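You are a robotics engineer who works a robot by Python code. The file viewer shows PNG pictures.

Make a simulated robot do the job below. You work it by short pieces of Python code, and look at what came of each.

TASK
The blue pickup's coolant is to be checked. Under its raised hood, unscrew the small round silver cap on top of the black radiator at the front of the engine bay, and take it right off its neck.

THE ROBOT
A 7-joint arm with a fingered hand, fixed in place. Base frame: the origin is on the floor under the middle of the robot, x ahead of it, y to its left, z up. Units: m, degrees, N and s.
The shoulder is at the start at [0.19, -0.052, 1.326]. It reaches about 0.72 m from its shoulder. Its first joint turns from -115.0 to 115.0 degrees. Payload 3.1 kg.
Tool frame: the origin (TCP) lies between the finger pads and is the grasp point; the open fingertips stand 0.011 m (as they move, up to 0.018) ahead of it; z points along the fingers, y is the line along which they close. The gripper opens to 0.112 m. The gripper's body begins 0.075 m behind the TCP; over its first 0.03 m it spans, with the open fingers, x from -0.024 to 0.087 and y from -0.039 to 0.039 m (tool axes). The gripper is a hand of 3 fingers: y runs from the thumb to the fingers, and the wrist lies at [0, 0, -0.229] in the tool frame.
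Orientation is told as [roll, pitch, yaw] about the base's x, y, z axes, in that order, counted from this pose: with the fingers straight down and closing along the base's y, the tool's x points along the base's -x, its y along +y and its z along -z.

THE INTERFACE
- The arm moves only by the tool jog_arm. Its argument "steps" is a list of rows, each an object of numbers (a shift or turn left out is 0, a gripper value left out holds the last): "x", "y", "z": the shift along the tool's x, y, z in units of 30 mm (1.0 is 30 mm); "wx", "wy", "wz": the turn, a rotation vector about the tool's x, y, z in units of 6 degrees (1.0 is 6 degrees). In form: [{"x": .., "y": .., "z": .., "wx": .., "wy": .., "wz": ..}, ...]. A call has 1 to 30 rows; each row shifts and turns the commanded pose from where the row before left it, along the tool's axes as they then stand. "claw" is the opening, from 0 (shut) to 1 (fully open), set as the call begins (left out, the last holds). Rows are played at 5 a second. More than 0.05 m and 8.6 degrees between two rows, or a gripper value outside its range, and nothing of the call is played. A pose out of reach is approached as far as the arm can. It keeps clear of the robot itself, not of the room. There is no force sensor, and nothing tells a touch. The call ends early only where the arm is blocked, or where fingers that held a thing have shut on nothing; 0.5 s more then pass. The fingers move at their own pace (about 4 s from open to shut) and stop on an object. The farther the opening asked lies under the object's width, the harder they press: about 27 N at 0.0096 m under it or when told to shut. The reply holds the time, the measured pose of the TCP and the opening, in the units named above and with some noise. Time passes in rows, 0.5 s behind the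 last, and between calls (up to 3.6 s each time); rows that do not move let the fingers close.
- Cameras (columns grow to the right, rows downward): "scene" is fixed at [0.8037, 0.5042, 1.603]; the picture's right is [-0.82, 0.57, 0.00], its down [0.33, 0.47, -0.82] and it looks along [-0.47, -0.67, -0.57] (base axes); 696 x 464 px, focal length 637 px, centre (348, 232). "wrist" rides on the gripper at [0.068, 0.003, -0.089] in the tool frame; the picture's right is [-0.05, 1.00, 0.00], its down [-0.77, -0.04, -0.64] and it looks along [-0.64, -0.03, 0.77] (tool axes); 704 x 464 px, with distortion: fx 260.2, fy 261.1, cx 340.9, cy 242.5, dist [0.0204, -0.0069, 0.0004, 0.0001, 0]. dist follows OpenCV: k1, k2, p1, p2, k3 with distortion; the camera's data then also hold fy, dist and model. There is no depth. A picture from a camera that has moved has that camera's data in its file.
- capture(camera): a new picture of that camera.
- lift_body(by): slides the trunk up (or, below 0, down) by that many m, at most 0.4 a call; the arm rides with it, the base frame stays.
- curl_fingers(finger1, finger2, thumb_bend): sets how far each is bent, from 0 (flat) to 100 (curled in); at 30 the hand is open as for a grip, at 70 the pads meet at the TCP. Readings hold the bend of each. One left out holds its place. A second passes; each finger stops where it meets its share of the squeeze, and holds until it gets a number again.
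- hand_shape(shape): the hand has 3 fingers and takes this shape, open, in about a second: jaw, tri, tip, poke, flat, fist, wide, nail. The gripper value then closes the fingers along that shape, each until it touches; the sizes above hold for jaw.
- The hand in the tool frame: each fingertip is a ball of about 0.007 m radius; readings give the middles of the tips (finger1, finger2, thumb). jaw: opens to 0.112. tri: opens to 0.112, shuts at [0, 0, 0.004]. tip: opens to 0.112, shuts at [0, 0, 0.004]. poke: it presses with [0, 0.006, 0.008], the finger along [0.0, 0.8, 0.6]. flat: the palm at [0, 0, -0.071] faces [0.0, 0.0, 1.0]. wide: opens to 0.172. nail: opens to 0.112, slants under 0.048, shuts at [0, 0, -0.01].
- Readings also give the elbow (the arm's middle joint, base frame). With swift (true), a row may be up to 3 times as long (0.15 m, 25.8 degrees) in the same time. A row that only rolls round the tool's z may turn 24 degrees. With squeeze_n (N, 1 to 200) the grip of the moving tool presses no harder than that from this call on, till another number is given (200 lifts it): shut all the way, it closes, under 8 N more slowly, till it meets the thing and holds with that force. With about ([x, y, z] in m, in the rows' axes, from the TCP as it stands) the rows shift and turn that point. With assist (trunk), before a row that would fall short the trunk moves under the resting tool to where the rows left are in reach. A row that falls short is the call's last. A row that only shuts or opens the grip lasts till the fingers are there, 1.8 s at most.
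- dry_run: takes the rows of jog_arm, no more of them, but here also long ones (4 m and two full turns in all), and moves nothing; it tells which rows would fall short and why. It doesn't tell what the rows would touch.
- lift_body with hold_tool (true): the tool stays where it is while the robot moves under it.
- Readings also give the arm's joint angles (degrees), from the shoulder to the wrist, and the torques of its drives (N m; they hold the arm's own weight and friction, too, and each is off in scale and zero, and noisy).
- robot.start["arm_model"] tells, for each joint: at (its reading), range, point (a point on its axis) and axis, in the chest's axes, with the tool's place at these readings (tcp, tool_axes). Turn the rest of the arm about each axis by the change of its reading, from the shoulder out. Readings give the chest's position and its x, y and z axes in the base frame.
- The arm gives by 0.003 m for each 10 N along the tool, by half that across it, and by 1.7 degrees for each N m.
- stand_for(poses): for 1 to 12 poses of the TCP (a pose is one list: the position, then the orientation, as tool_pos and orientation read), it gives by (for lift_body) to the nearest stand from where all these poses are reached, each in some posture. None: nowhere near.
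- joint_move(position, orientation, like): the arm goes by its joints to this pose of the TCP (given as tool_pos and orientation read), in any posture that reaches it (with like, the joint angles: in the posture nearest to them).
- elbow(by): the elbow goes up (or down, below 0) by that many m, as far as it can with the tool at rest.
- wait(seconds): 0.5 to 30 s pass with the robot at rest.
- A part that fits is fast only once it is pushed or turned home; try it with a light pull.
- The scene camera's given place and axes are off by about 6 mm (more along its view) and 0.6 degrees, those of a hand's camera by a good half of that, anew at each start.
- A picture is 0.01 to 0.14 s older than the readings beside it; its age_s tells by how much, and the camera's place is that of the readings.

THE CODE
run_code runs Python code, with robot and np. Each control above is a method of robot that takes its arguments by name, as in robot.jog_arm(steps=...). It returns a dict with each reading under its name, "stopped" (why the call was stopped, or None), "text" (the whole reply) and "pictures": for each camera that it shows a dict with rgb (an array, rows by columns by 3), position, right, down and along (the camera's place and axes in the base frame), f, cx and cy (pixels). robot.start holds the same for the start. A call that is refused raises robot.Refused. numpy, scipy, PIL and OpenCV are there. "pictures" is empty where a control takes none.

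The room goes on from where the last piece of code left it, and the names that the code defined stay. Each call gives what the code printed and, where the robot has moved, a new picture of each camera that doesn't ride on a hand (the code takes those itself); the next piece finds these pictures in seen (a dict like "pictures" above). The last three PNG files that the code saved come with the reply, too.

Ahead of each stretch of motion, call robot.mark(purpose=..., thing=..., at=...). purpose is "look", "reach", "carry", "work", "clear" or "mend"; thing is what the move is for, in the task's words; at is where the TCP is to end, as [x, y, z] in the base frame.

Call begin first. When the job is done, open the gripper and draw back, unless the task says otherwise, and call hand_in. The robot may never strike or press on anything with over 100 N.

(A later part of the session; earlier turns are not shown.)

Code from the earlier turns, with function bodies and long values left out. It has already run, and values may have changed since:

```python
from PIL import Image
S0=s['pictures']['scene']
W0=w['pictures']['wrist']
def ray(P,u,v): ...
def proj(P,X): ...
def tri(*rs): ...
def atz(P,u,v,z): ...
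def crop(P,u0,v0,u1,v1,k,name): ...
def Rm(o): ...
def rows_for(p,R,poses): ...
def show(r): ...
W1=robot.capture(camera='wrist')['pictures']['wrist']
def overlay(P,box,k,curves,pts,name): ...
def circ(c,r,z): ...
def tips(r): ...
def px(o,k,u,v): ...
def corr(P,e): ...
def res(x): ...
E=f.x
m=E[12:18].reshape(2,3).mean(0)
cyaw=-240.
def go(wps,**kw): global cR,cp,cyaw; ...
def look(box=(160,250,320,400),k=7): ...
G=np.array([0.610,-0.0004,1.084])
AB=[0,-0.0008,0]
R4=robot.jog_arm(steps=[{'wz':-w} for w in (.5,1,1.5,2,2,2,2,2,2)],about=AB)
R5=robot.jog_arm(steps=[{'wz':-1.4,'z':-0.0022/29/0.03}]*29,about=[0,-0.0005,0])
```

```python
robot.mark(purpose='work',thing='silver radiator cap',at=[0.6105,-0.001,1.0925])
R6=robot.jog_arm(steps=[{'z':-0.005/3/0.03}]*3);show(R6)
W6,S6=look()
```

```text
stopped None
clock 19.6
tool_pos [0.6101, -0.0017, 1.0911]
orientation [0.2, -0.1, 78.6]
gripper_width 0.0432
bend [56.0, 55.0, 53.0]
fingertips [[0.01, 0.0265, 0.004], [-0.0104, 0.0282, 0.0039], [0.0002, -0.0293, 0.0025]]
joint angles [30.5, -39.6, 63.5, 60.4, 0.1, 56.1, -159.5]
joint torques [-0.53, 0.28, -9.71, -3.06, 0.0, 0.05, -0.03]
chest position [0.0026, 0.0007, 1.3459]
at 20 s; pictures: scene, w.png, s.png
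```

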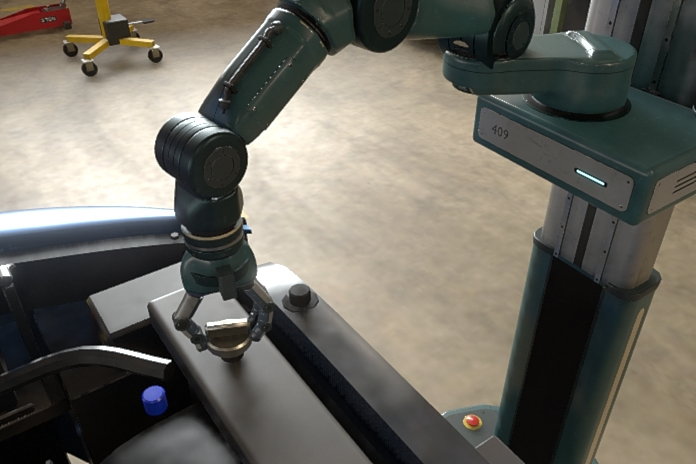

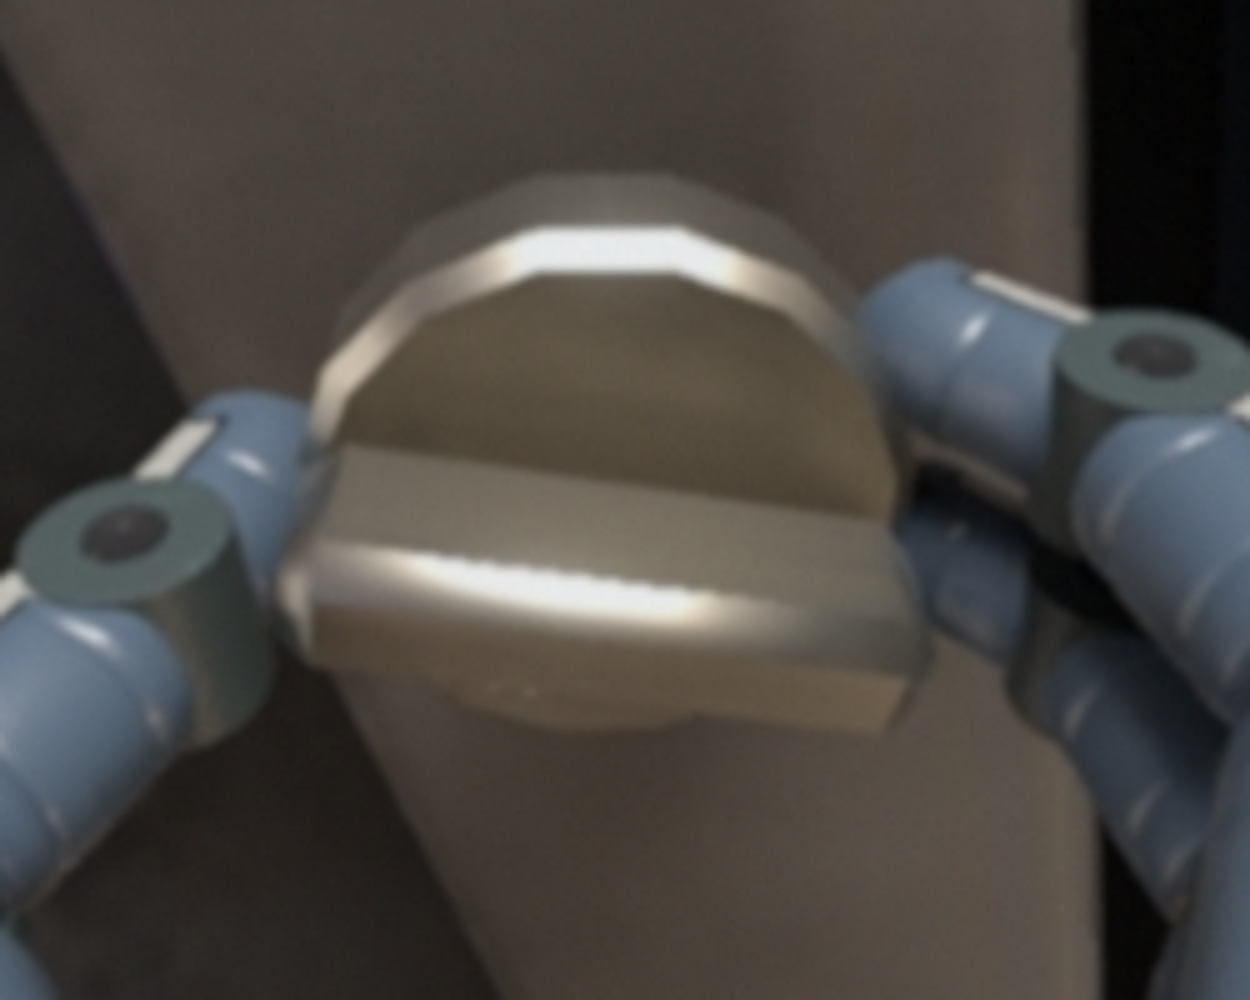

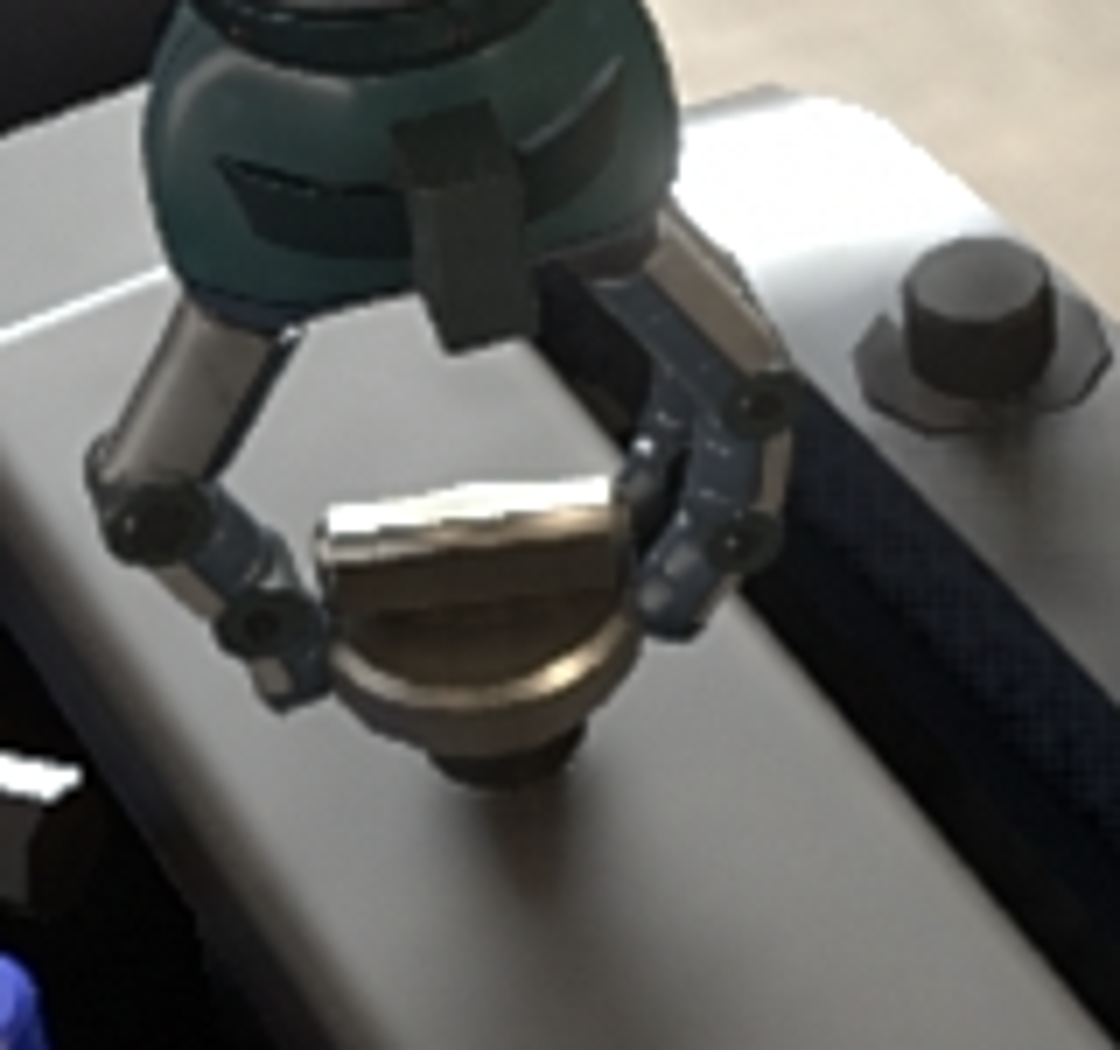

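```python
robot.mark(purpose='carry',thing='silver radiator cap',at=[0.609,0.125,1.072])
R7=robot.jog_arm(steps=[{'z':-d/0.03} for d in (.005,.008,.01,.01,.007)]);show(R7)
W7,S7=look()
Image.fromarray(W7['rgb']).resize((1408,928),Image.LANCZOS).save('w.png')
```

```text
stopped None
clock 21.0
tool_pos [0.6097, -0.0006, 1.1304]
orientation [0.1, -0.1, 78.6]
gripper_width 0.0432
bend [56.0, 55.0, 53.0]
fingertips [[0.01, 0.0265, 0.004], [-0.0104, 0.0282, 0.0039], [0.0002, -0.0293, 0.0025]]
joint angles [30.4, -39.4, 58.0, 61.0, 0.1, 61.1, -159.5]
joint torques [-0.12, 0.0, -9.49, -3.0, 0.0, 0.09, -0.05]
chest position [0.0025, 0.0007, 1.3459]
at 21 s; pictures: scene, s.png, w.png
```

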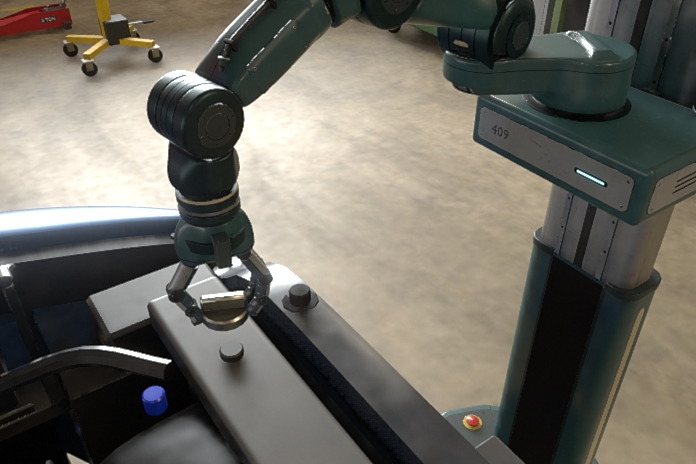

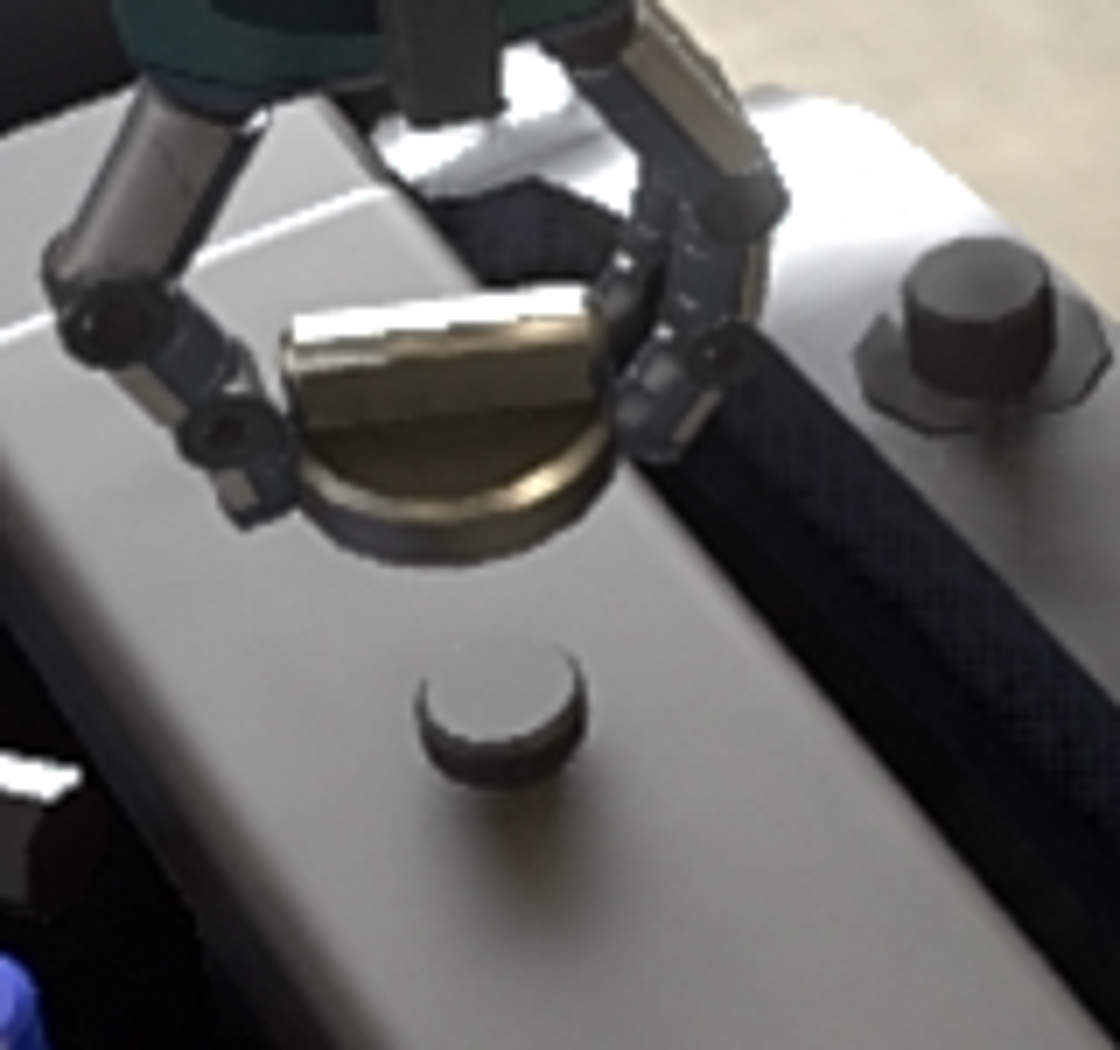

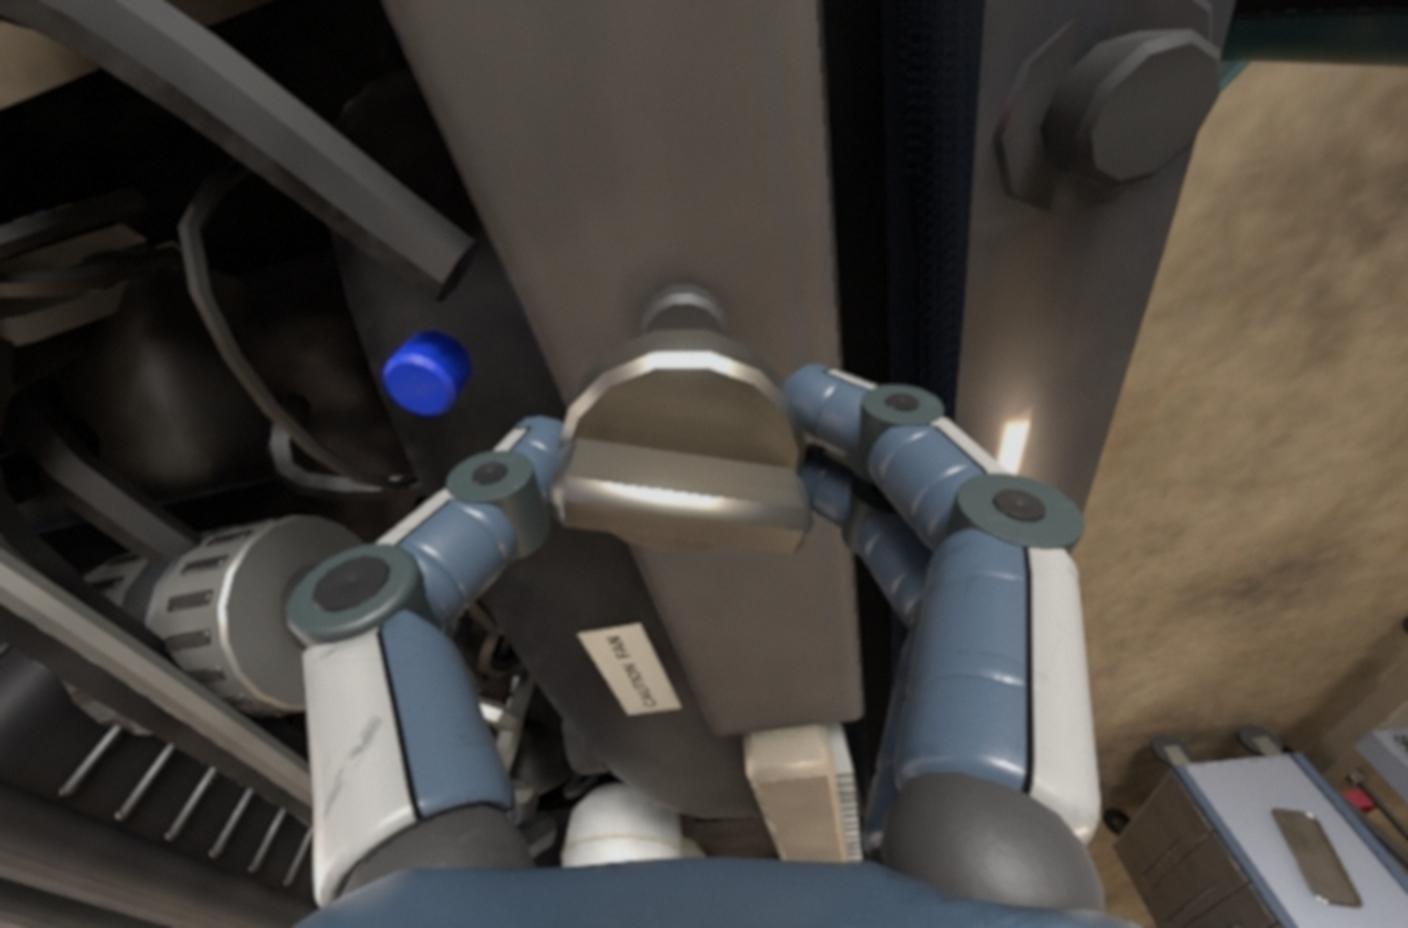

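```python
for z in (1.058,1.062,1.066,1.070,1.074):
    print(z,'top c',atz(S7,*px((160,250),7,501,688),z),'base front r',np.linalg.norm(atz(S7,*px((160,250),7,512,789),z)[:2]-m[:2]))
print('neck r',np.linalg.norm(atz(S7,*px((160,250),7,417,718),1.068)-atz(S7,*px((160,250),7,588,705),1.068))/2)
W0c=corr(W0,E[6:12]);W1c=corr(W1,E[6:12])
print('left end far',tri(ray(W0c,*px((190,170),5,1265,493)),ray(W7,*px((0,0),2,718,735))))
print('left end near',tri(ray(W0c,*px((190,170),5,1318,297)),ray(W7,*px((0,0),2,860,718)),ray(W1c,*px((0,0),2,553,712))))
for z in (1.058,1.062,1.066):
    print(z,[atz(W7,*px((0,0),2,u,v),z)[:2] for u,v in ((385,0),(560,395),(718,735),(820,0),(838,350),(862,715))])
    print('   ',[atz(S0c,*uv,z)[:2] for S0c in [corr(S0,E[:6])] for uv in (px((130,270),7,700,160),px((130,270),7,1395,990))])
overlay(S7,(190,320,280,390),12,[circ(m,.014,1.062),circ(m,.0125,1.073)],[],'s.png')
overlay(W7,(300,125,390,195),12,[circ(m,.014,1.062),circ(m,.0125,1.073)],[],'w.png')
```

```text
1.058 top c [ 0.6046 -0.0144  1.058 ] base front r 0.00834772356203394
1.062 top c [ 0.606  -0.0106  1.062 ] base front r 0.012248275303964568
1.066 top c [ 0.6075 -0.0068  1.066 ] base front r 0.016151614720839716
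1.07 top c [ 0.6089 -0.0029  1.07  ] base front r 0.02005611425910688
1.074 top c [0.6104 0.0009 1.074 ] base front r 0.023961206797100544
neck r 0.013808742977432797
left end far (array([0.6524, 0.2707, 1.0637]), [0.0003, 0.0003])
left end near (array([0.563 , 0.2724, 1.0609]), [0.0014, 0.0018, 0.0019])
1.058 [array([ 0.6563, -0.0899]), array([0.6573, 0.0153]), array([0.6542, 0.2821]), array([ 0.5592, -0.0658]), array([0.5598, 0.0223]), array([0.5597, 0.2782])]
    [array([ 0.5612, -0.1055]), array([0.5623, 0.1281])]
1.062 [array([ 0.6548, -0.0893]), array([0.6557, 0.0134]), array([0.6527, 0.2737]), array([ 0.56  , -0.0658]), array([0.5606, 0.0202]), array([0.5605, 0.2699])]
    [array([ 0.5629, -0.101 ]), array([0.5641, 0.1308])]
1.066 [array([ 0.6532, -0.0887]), array([0.6542, 0.0114]), array([0.6513, 0.2652]), array([ 0.5608, -0.0658]), array([0.5614, 0.018 ]), array([0.5613, 0.2615])]
    [array([ 0.5647, -0.0965]), array([0.5658, 0.1336])]
at 21 s; pictures: s.png, w.png
```

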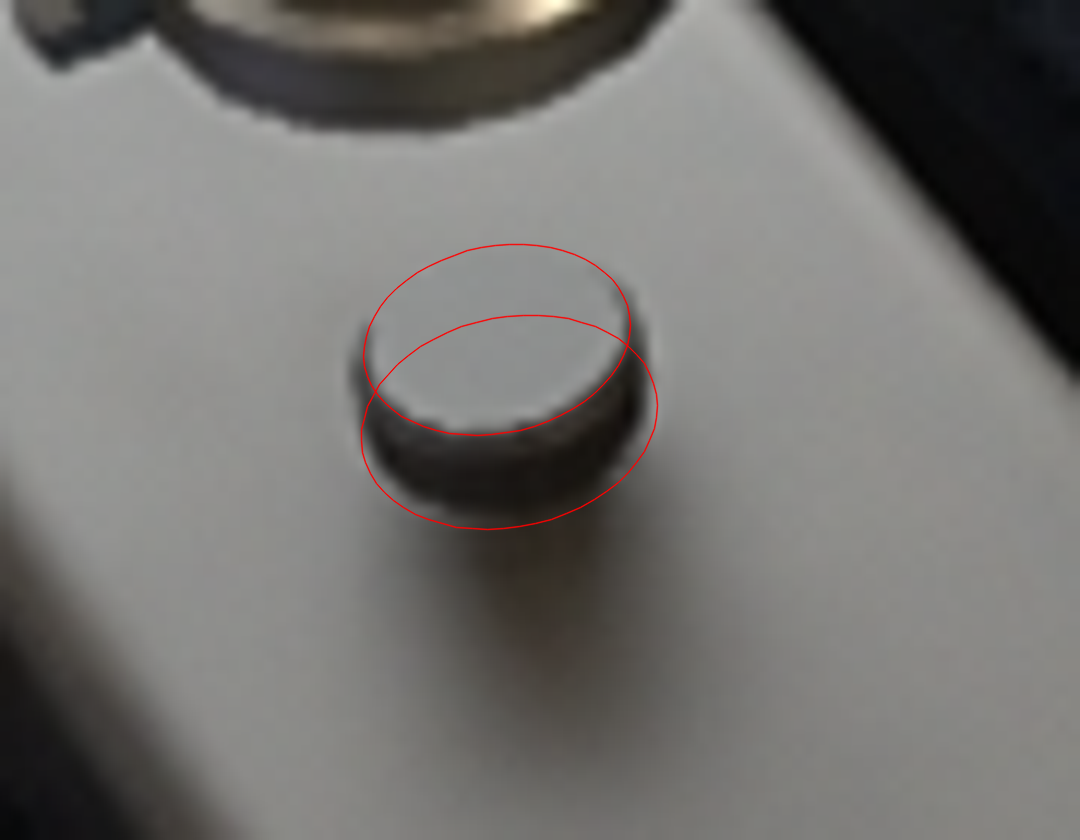

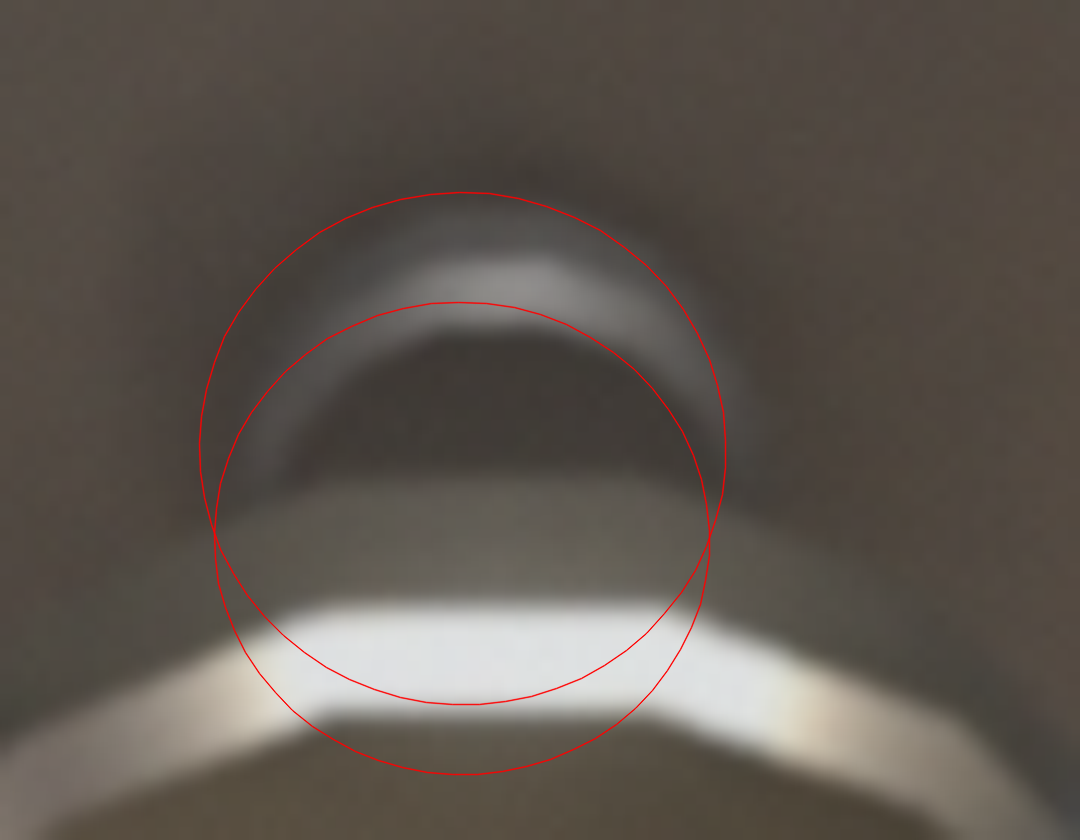

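```python
cp=np.array([0.610,-0.001,1.131]);cyaw=78.6;cR=Rm([0,0,cyaw])
P=np.array([0.6085,0.125,1.0745])
robot.mark(purpose='carry',thing='silver radiator cap',at=P.tolist())
wps=[([cp[0]+(P[0]-cp[0])*a,cp[1]+(P[1]-cp[1])*a,z],cyaw) for a,z in ((.08,1.131),(.24,1.13),(.44,1.127),(.64,1.121),(.8,1.113),(.92,1.103),(.98,1.093),(1,1.085),(1,1.080),(1,1.077),(1,1.0755),(1,1.0745))]
R8=go(wps)
W8,S8=look((215,314,375,464))
```

```text
stopped None
clock 23.8
tool_pos [0.6087, 0.1259, 1.0751]
orientation [0.2, -0.1, 78.5]
gripper_width 0.0432
bend [56.0, 55.0, 53.0]
fingertips [[0.01, 0.0265, 0.004], [-0.0104, 0.0282, 0.0039], [0.0002, -0.0293, 0.0025]]
joint angles [16.4, -38.0, 69.7, 51.8, 0.1, 58.6, -147.1]
joint torques [-0.41, 0.25, -10.16, -3.06, -0.03, 0.05, 0.01]
chest position [0.0017, 0.0035, 1.3461]
at 24 s; pictures: scene, w.png, s.png
```

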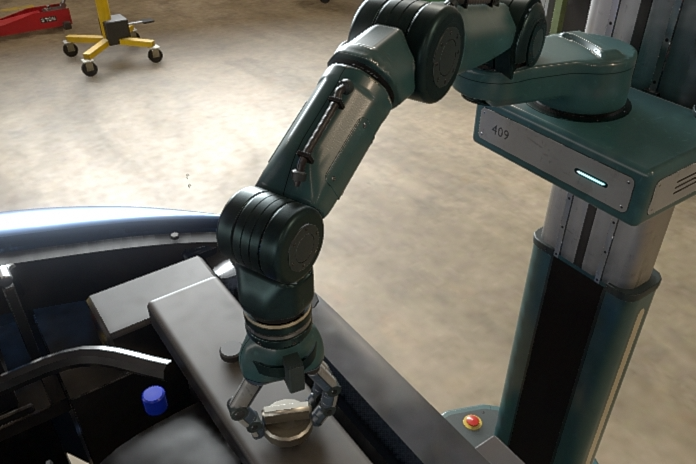

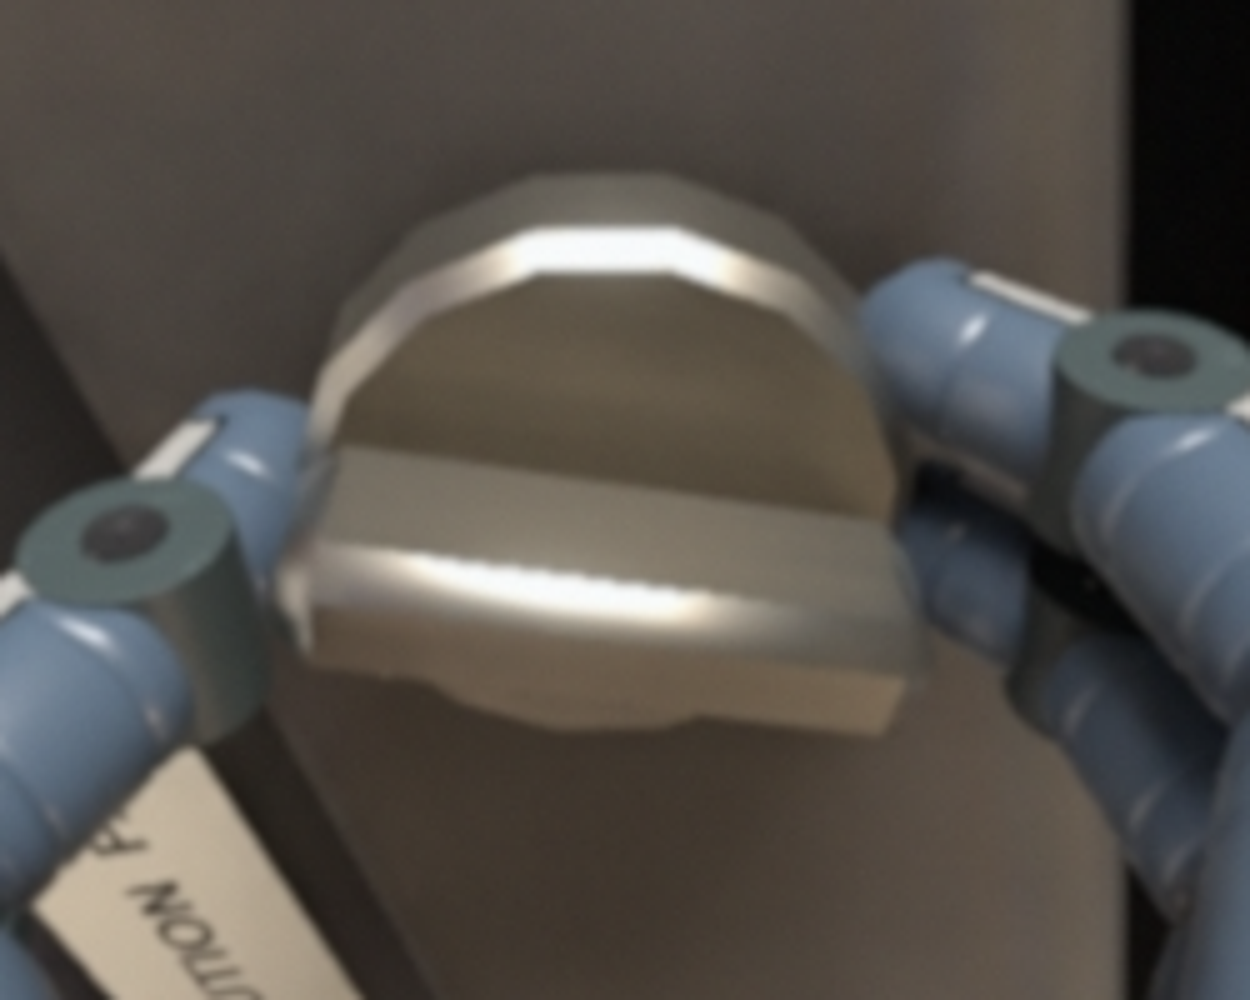

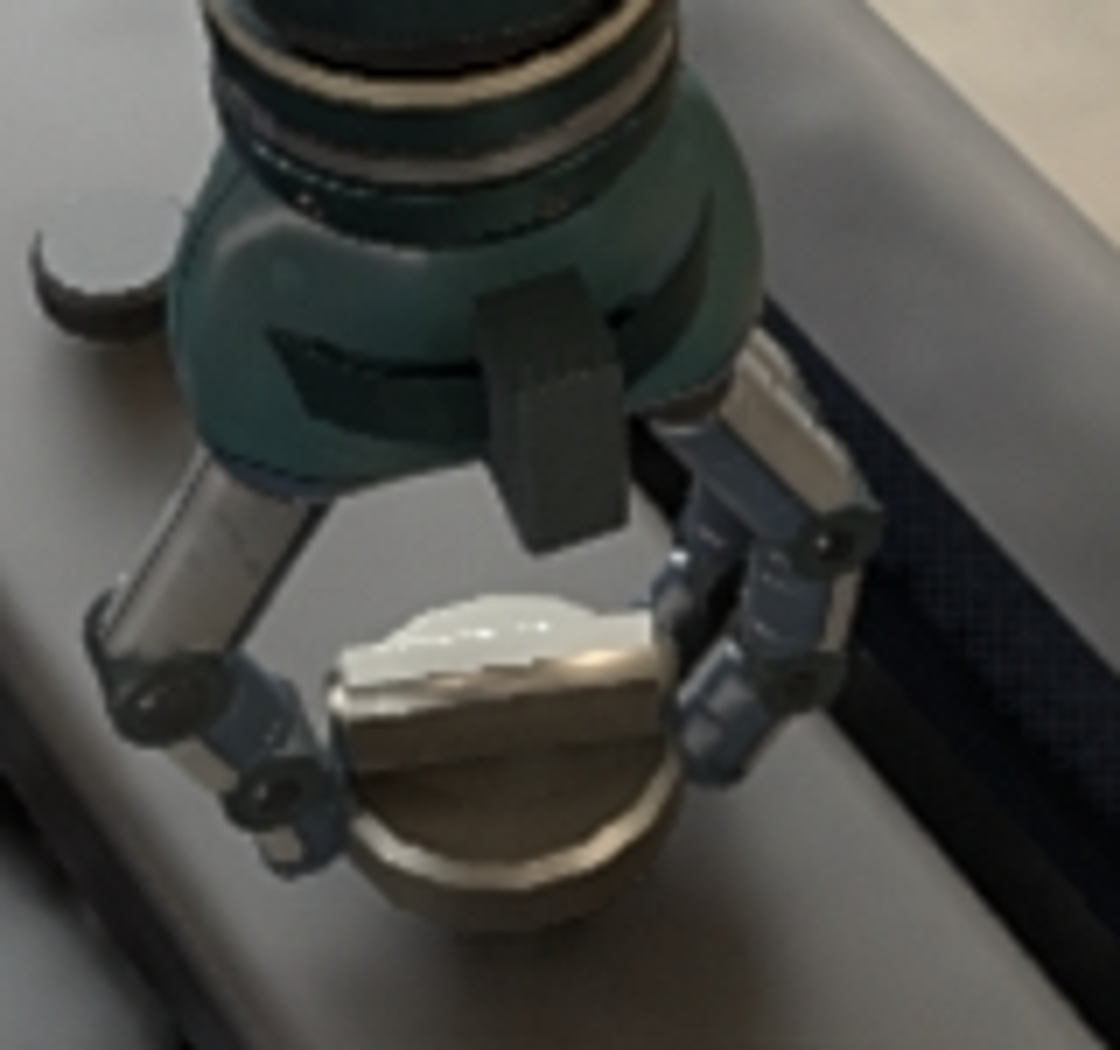

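```python
robot.mark(purpose='carry',thing='silver radiator cap',at=[0.6085,0.125,1.072])
R9=go([(P-[0,0,d],cyaw) for d in (.0015,.003)])
W9,S9=look((215,314,375,464))
```

```text
stopped None
clock 24.5
tool_pos [0.6084, 0.1245, 1.0712]
orientation [0.1, -0.1, 78.5]
gripper_width 0.0432
bend [56.0, 55.0, 53.0]
fingertips [[0.01, 0.0265, 0.004], [-0.0104, 0.0282, 0.0039], [0.0002, -0.0293, 0.0025]]
joint angles [16.5, -38.0, 70.1, 51.8, 0.1, 58.1, -147.1]
joint torques [-0.53, 0.15, -10.14, -3.07, 0.0, -0.02, -0.04]
chest position [0.0017, 0.0035, 1.3461]
at 25 s; pictures: scene, w.png, s.png
```

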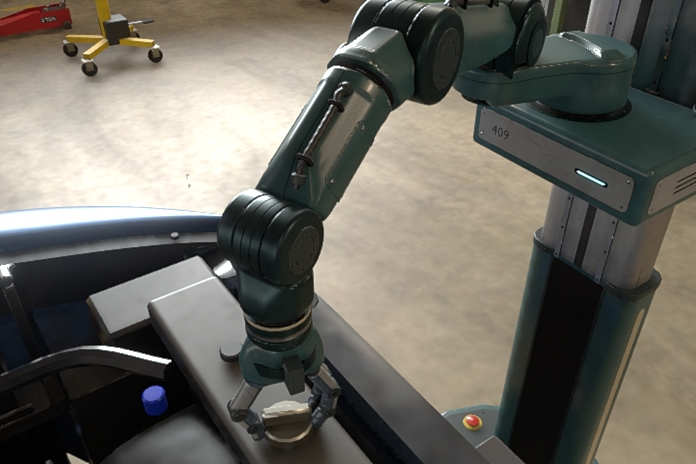

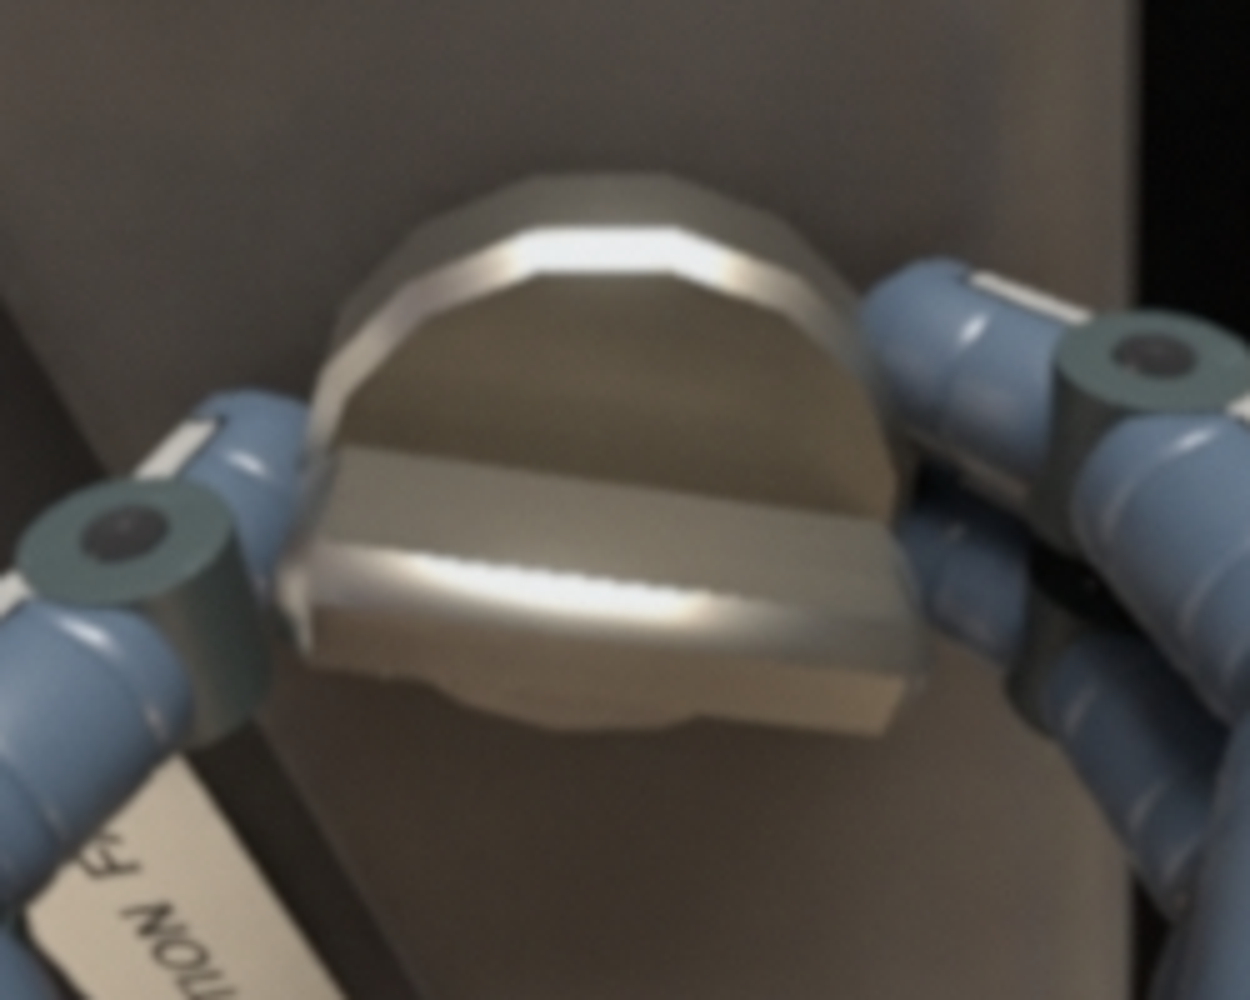

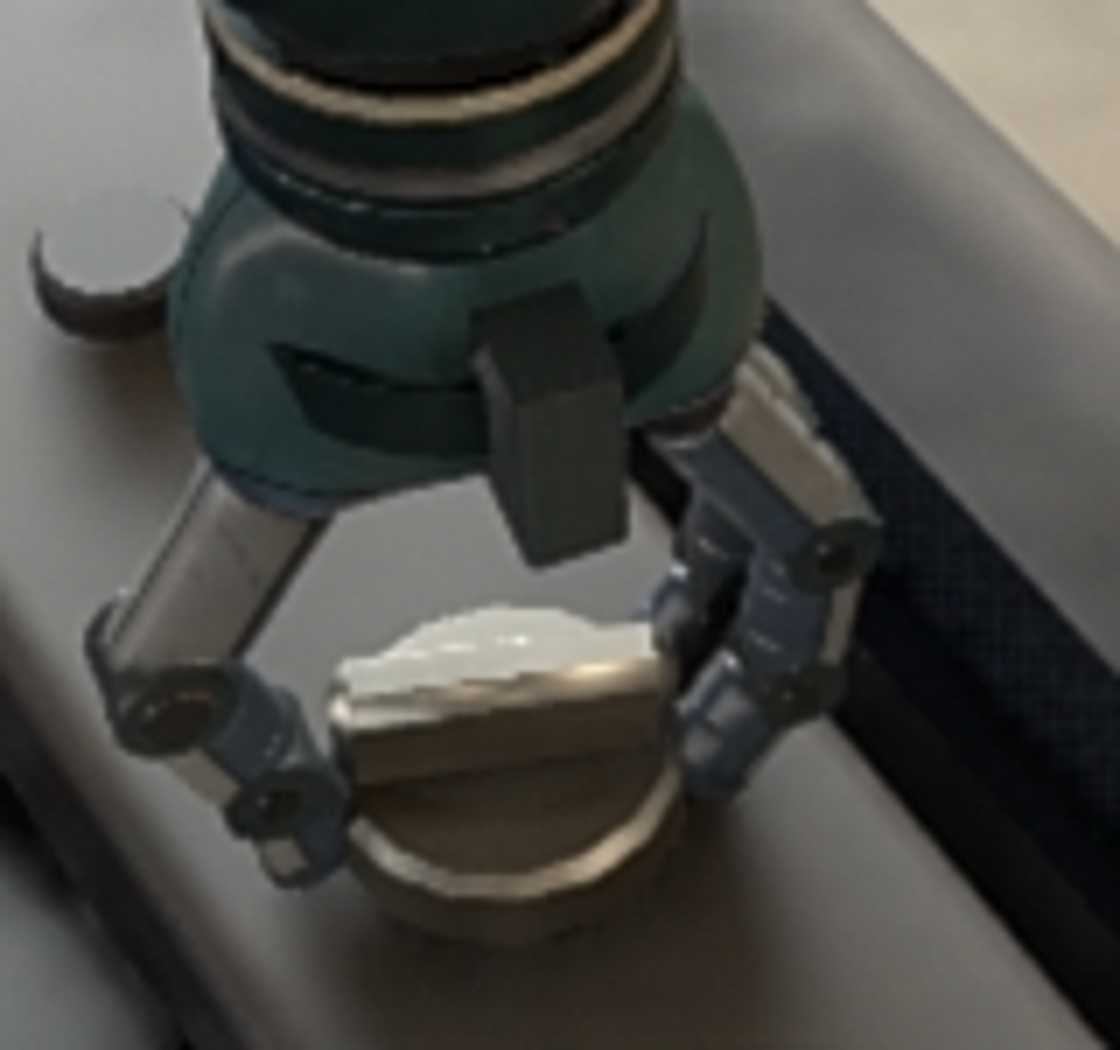

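```python
robot.mark(purpose='carry',thing='silver radiator cap',at=[0.6085,0.125,1.069])
R10=go([(P-[0,0,d],cyaw) for d in (.0043,.0055)])
W10,S10=look((215,314,375,464))
```

```text
stopped None
clock 25.3
tool_pos [0.6085, 0.1248, 1.0709]
orientation [0.2, -0.1, 78.6]
gripper_width 0.0433
bend [56.0, 55.0, 53.0]
fingertips [[0.01, 0.0265, 0.004], [-0.0104, 0.0282, 0.0039], [0.0002, -0.0293, 0.0025]]
joint angles [16.0, -37.4, 70.5, 51.2, 0.3, 58.5, -147.3]
joint torques [-1.0, 0.19, -8.73, -2.72, 0.08, -0.22, -0.02]
chest position [0.0014, 0.0023, 1.3454]
at 25 s; pictures: scene, w.png, s.png
```

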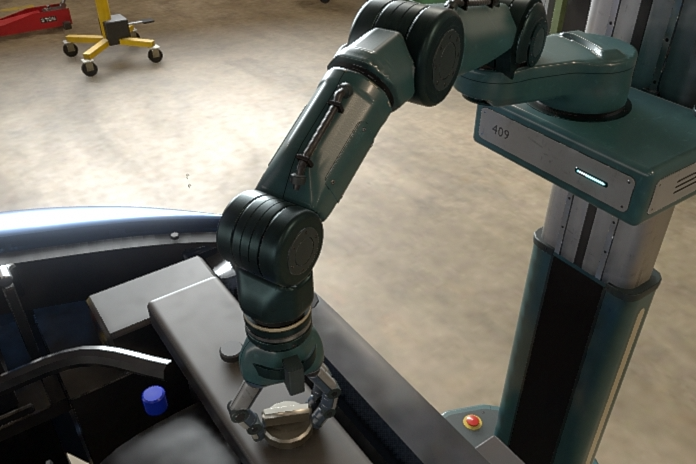

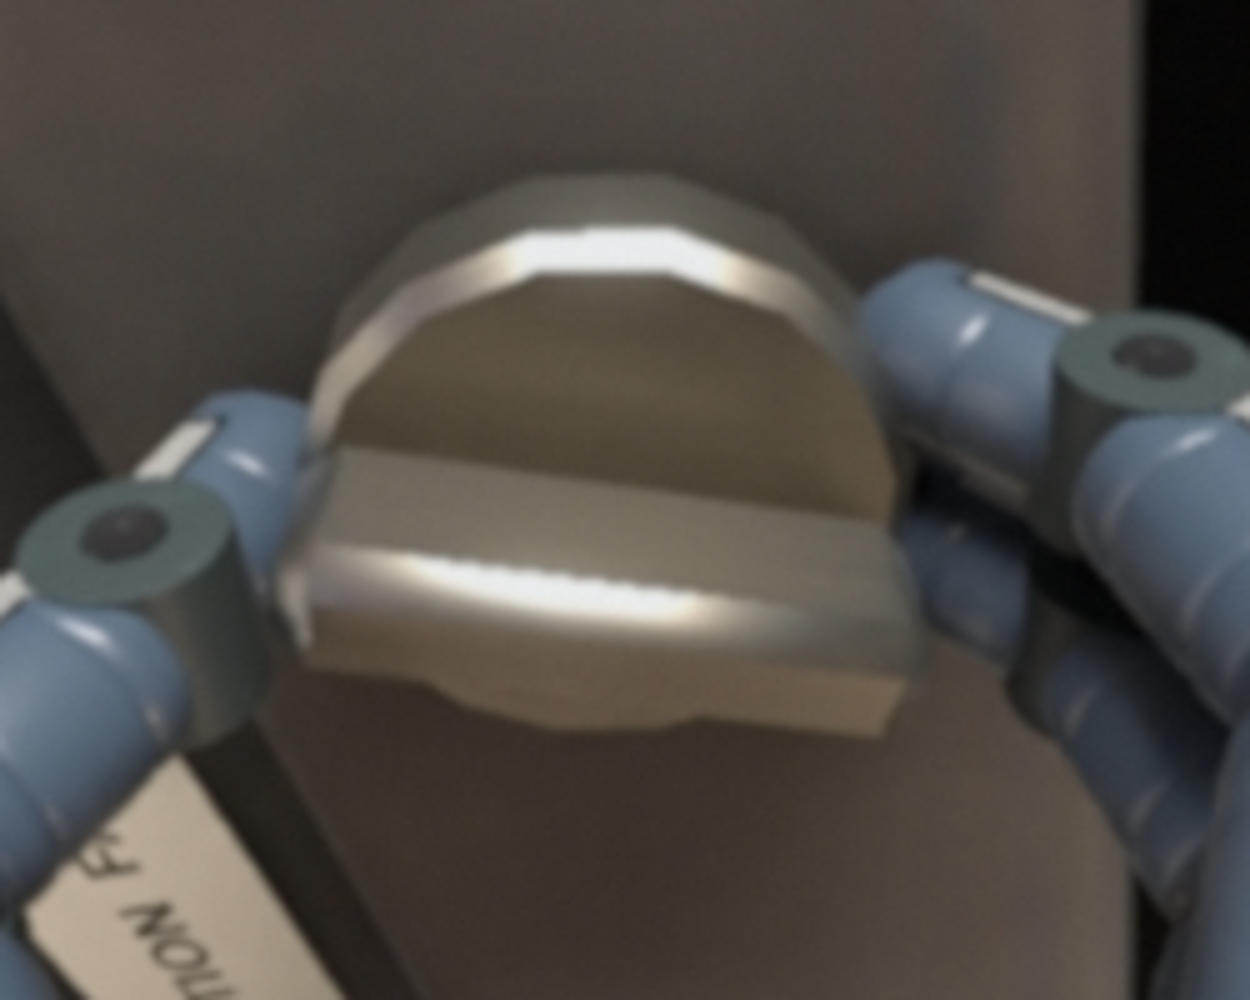

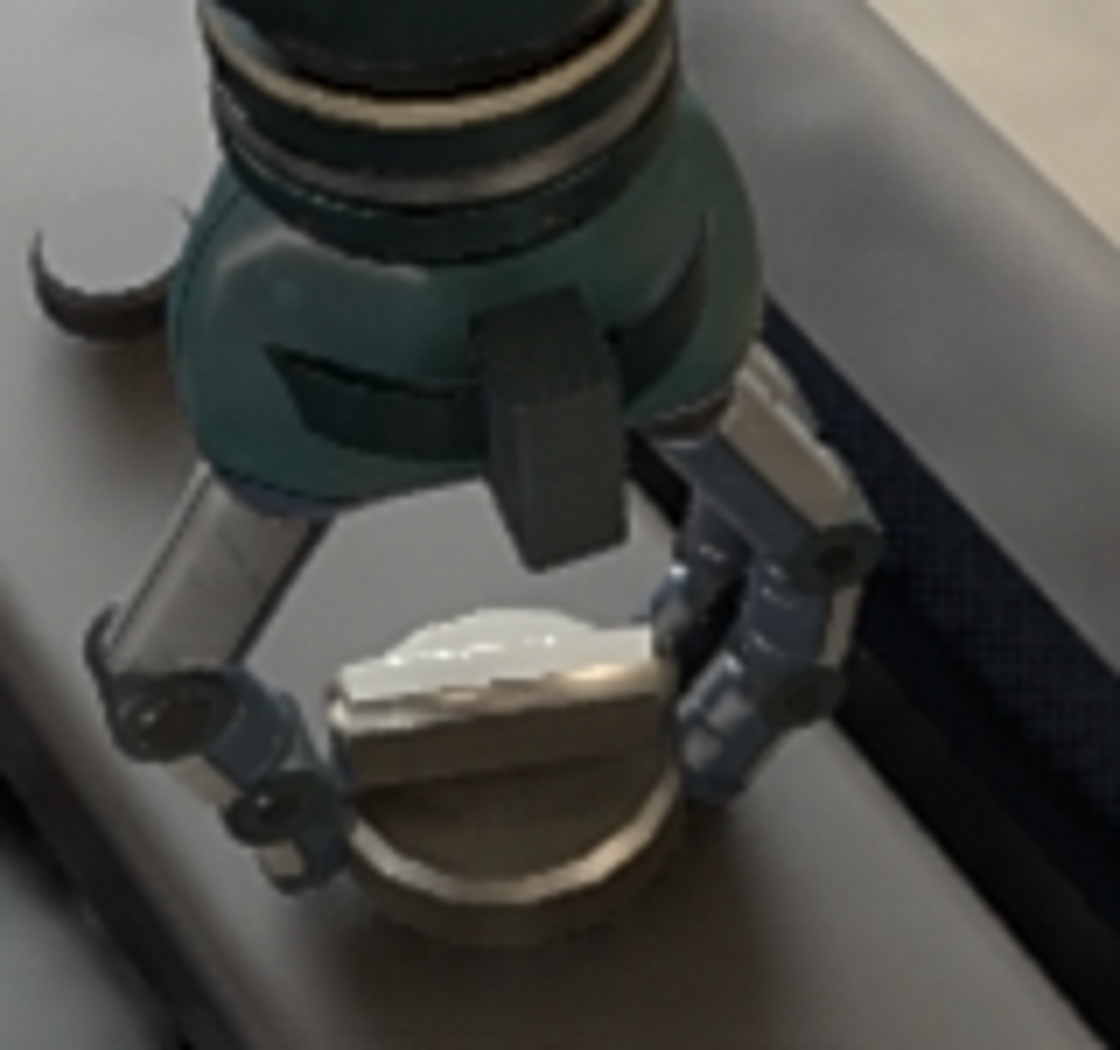

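```python
Q=np.array([0.50,0.125,1.26])
robot.mark(purpose='clear',thing='silver radiator cap',at=Q.tolist())
wps=[([x,0.125,z],cyaw) for x,z in ((.6085,1.070),(.6085,1.0705),(.6085,1.072),(.6085,1.074),(.6085,1.078),(.6085,1.087),(.6085,1.102),(.607,1.122),(.601,1.146),(.589,1.172),(.571,1.198),(.549,1.222),(.527,1.241),(.509,1.254),(.5,1.26))]
R11=go(wps,claw=1)
W11,S11=look((190,314,350,464))
Image.fromarray(W11['rgb']).resize((1408,928),Image.LANCZOS).save('w.png')
```

```text
stopped None
clock 28.8
tool_pos [0.4996, 0.1245, 1.2602]
orientation [0.1, -0.1, 78.5]
gripper_width 0.1117
bend [30.0, 29.0, 30.0]
fingertips [[0.0101, 0.0634, 0.0042], [-0.0098, 0.0627, 0.0048], [0.0003, -0.0645, 0.0035]]
joint angles [31.3, -62.7, 30.7, 78.4, 0.1, 71.0, -137.1]
joint torques [-0.62, 0.36, -7.77, -3.2, 0.07, 0.08, -0.05]
chest position [0.0024, 0.0013, 1.3452]
at 29 s; pictures: scene, s.png, w.png
```

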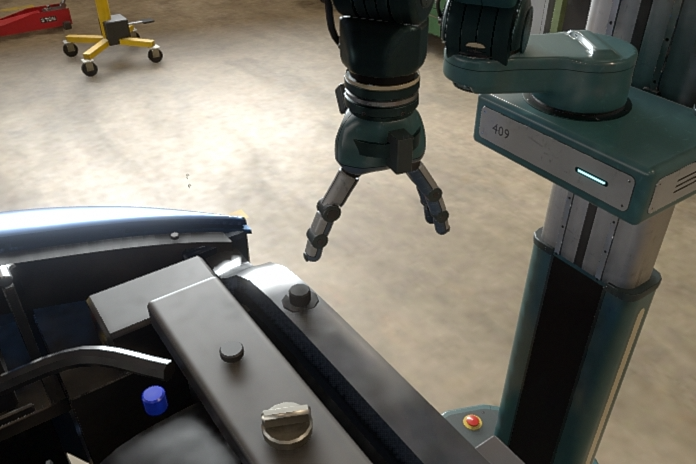

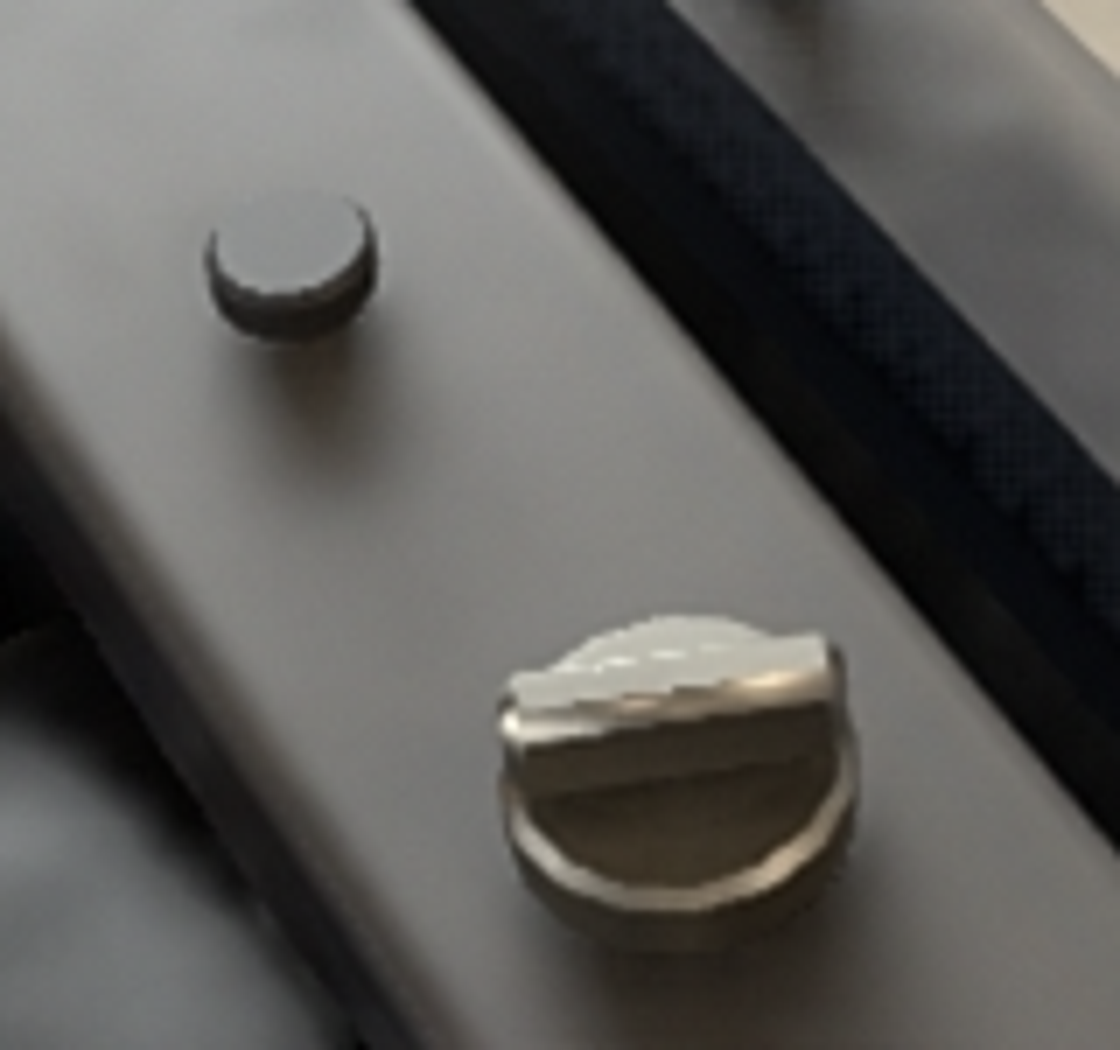

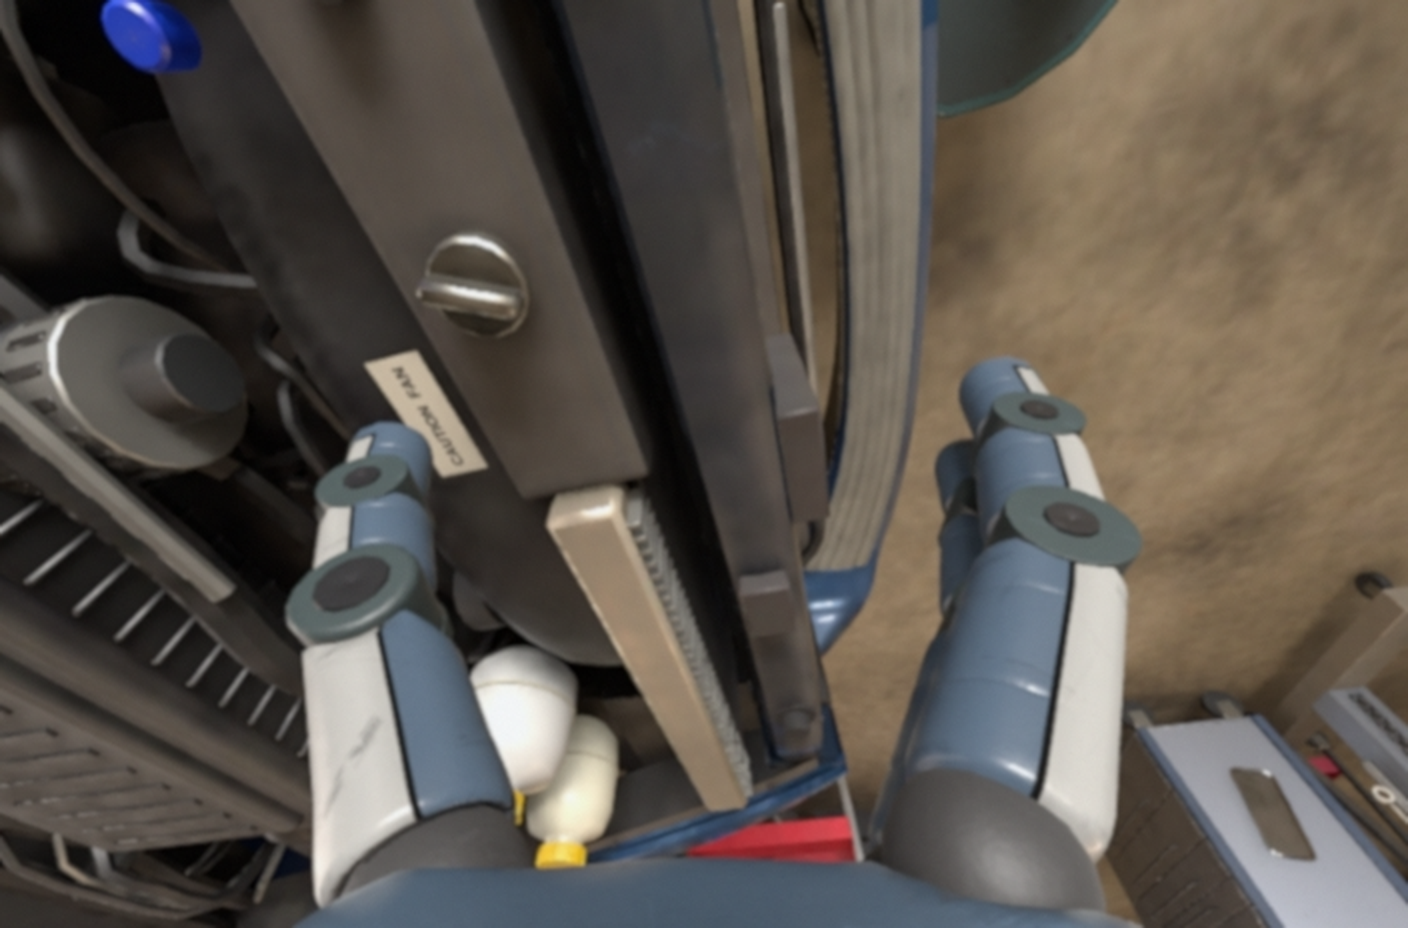

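Request:
hand_in()

```text
Handed in.
```

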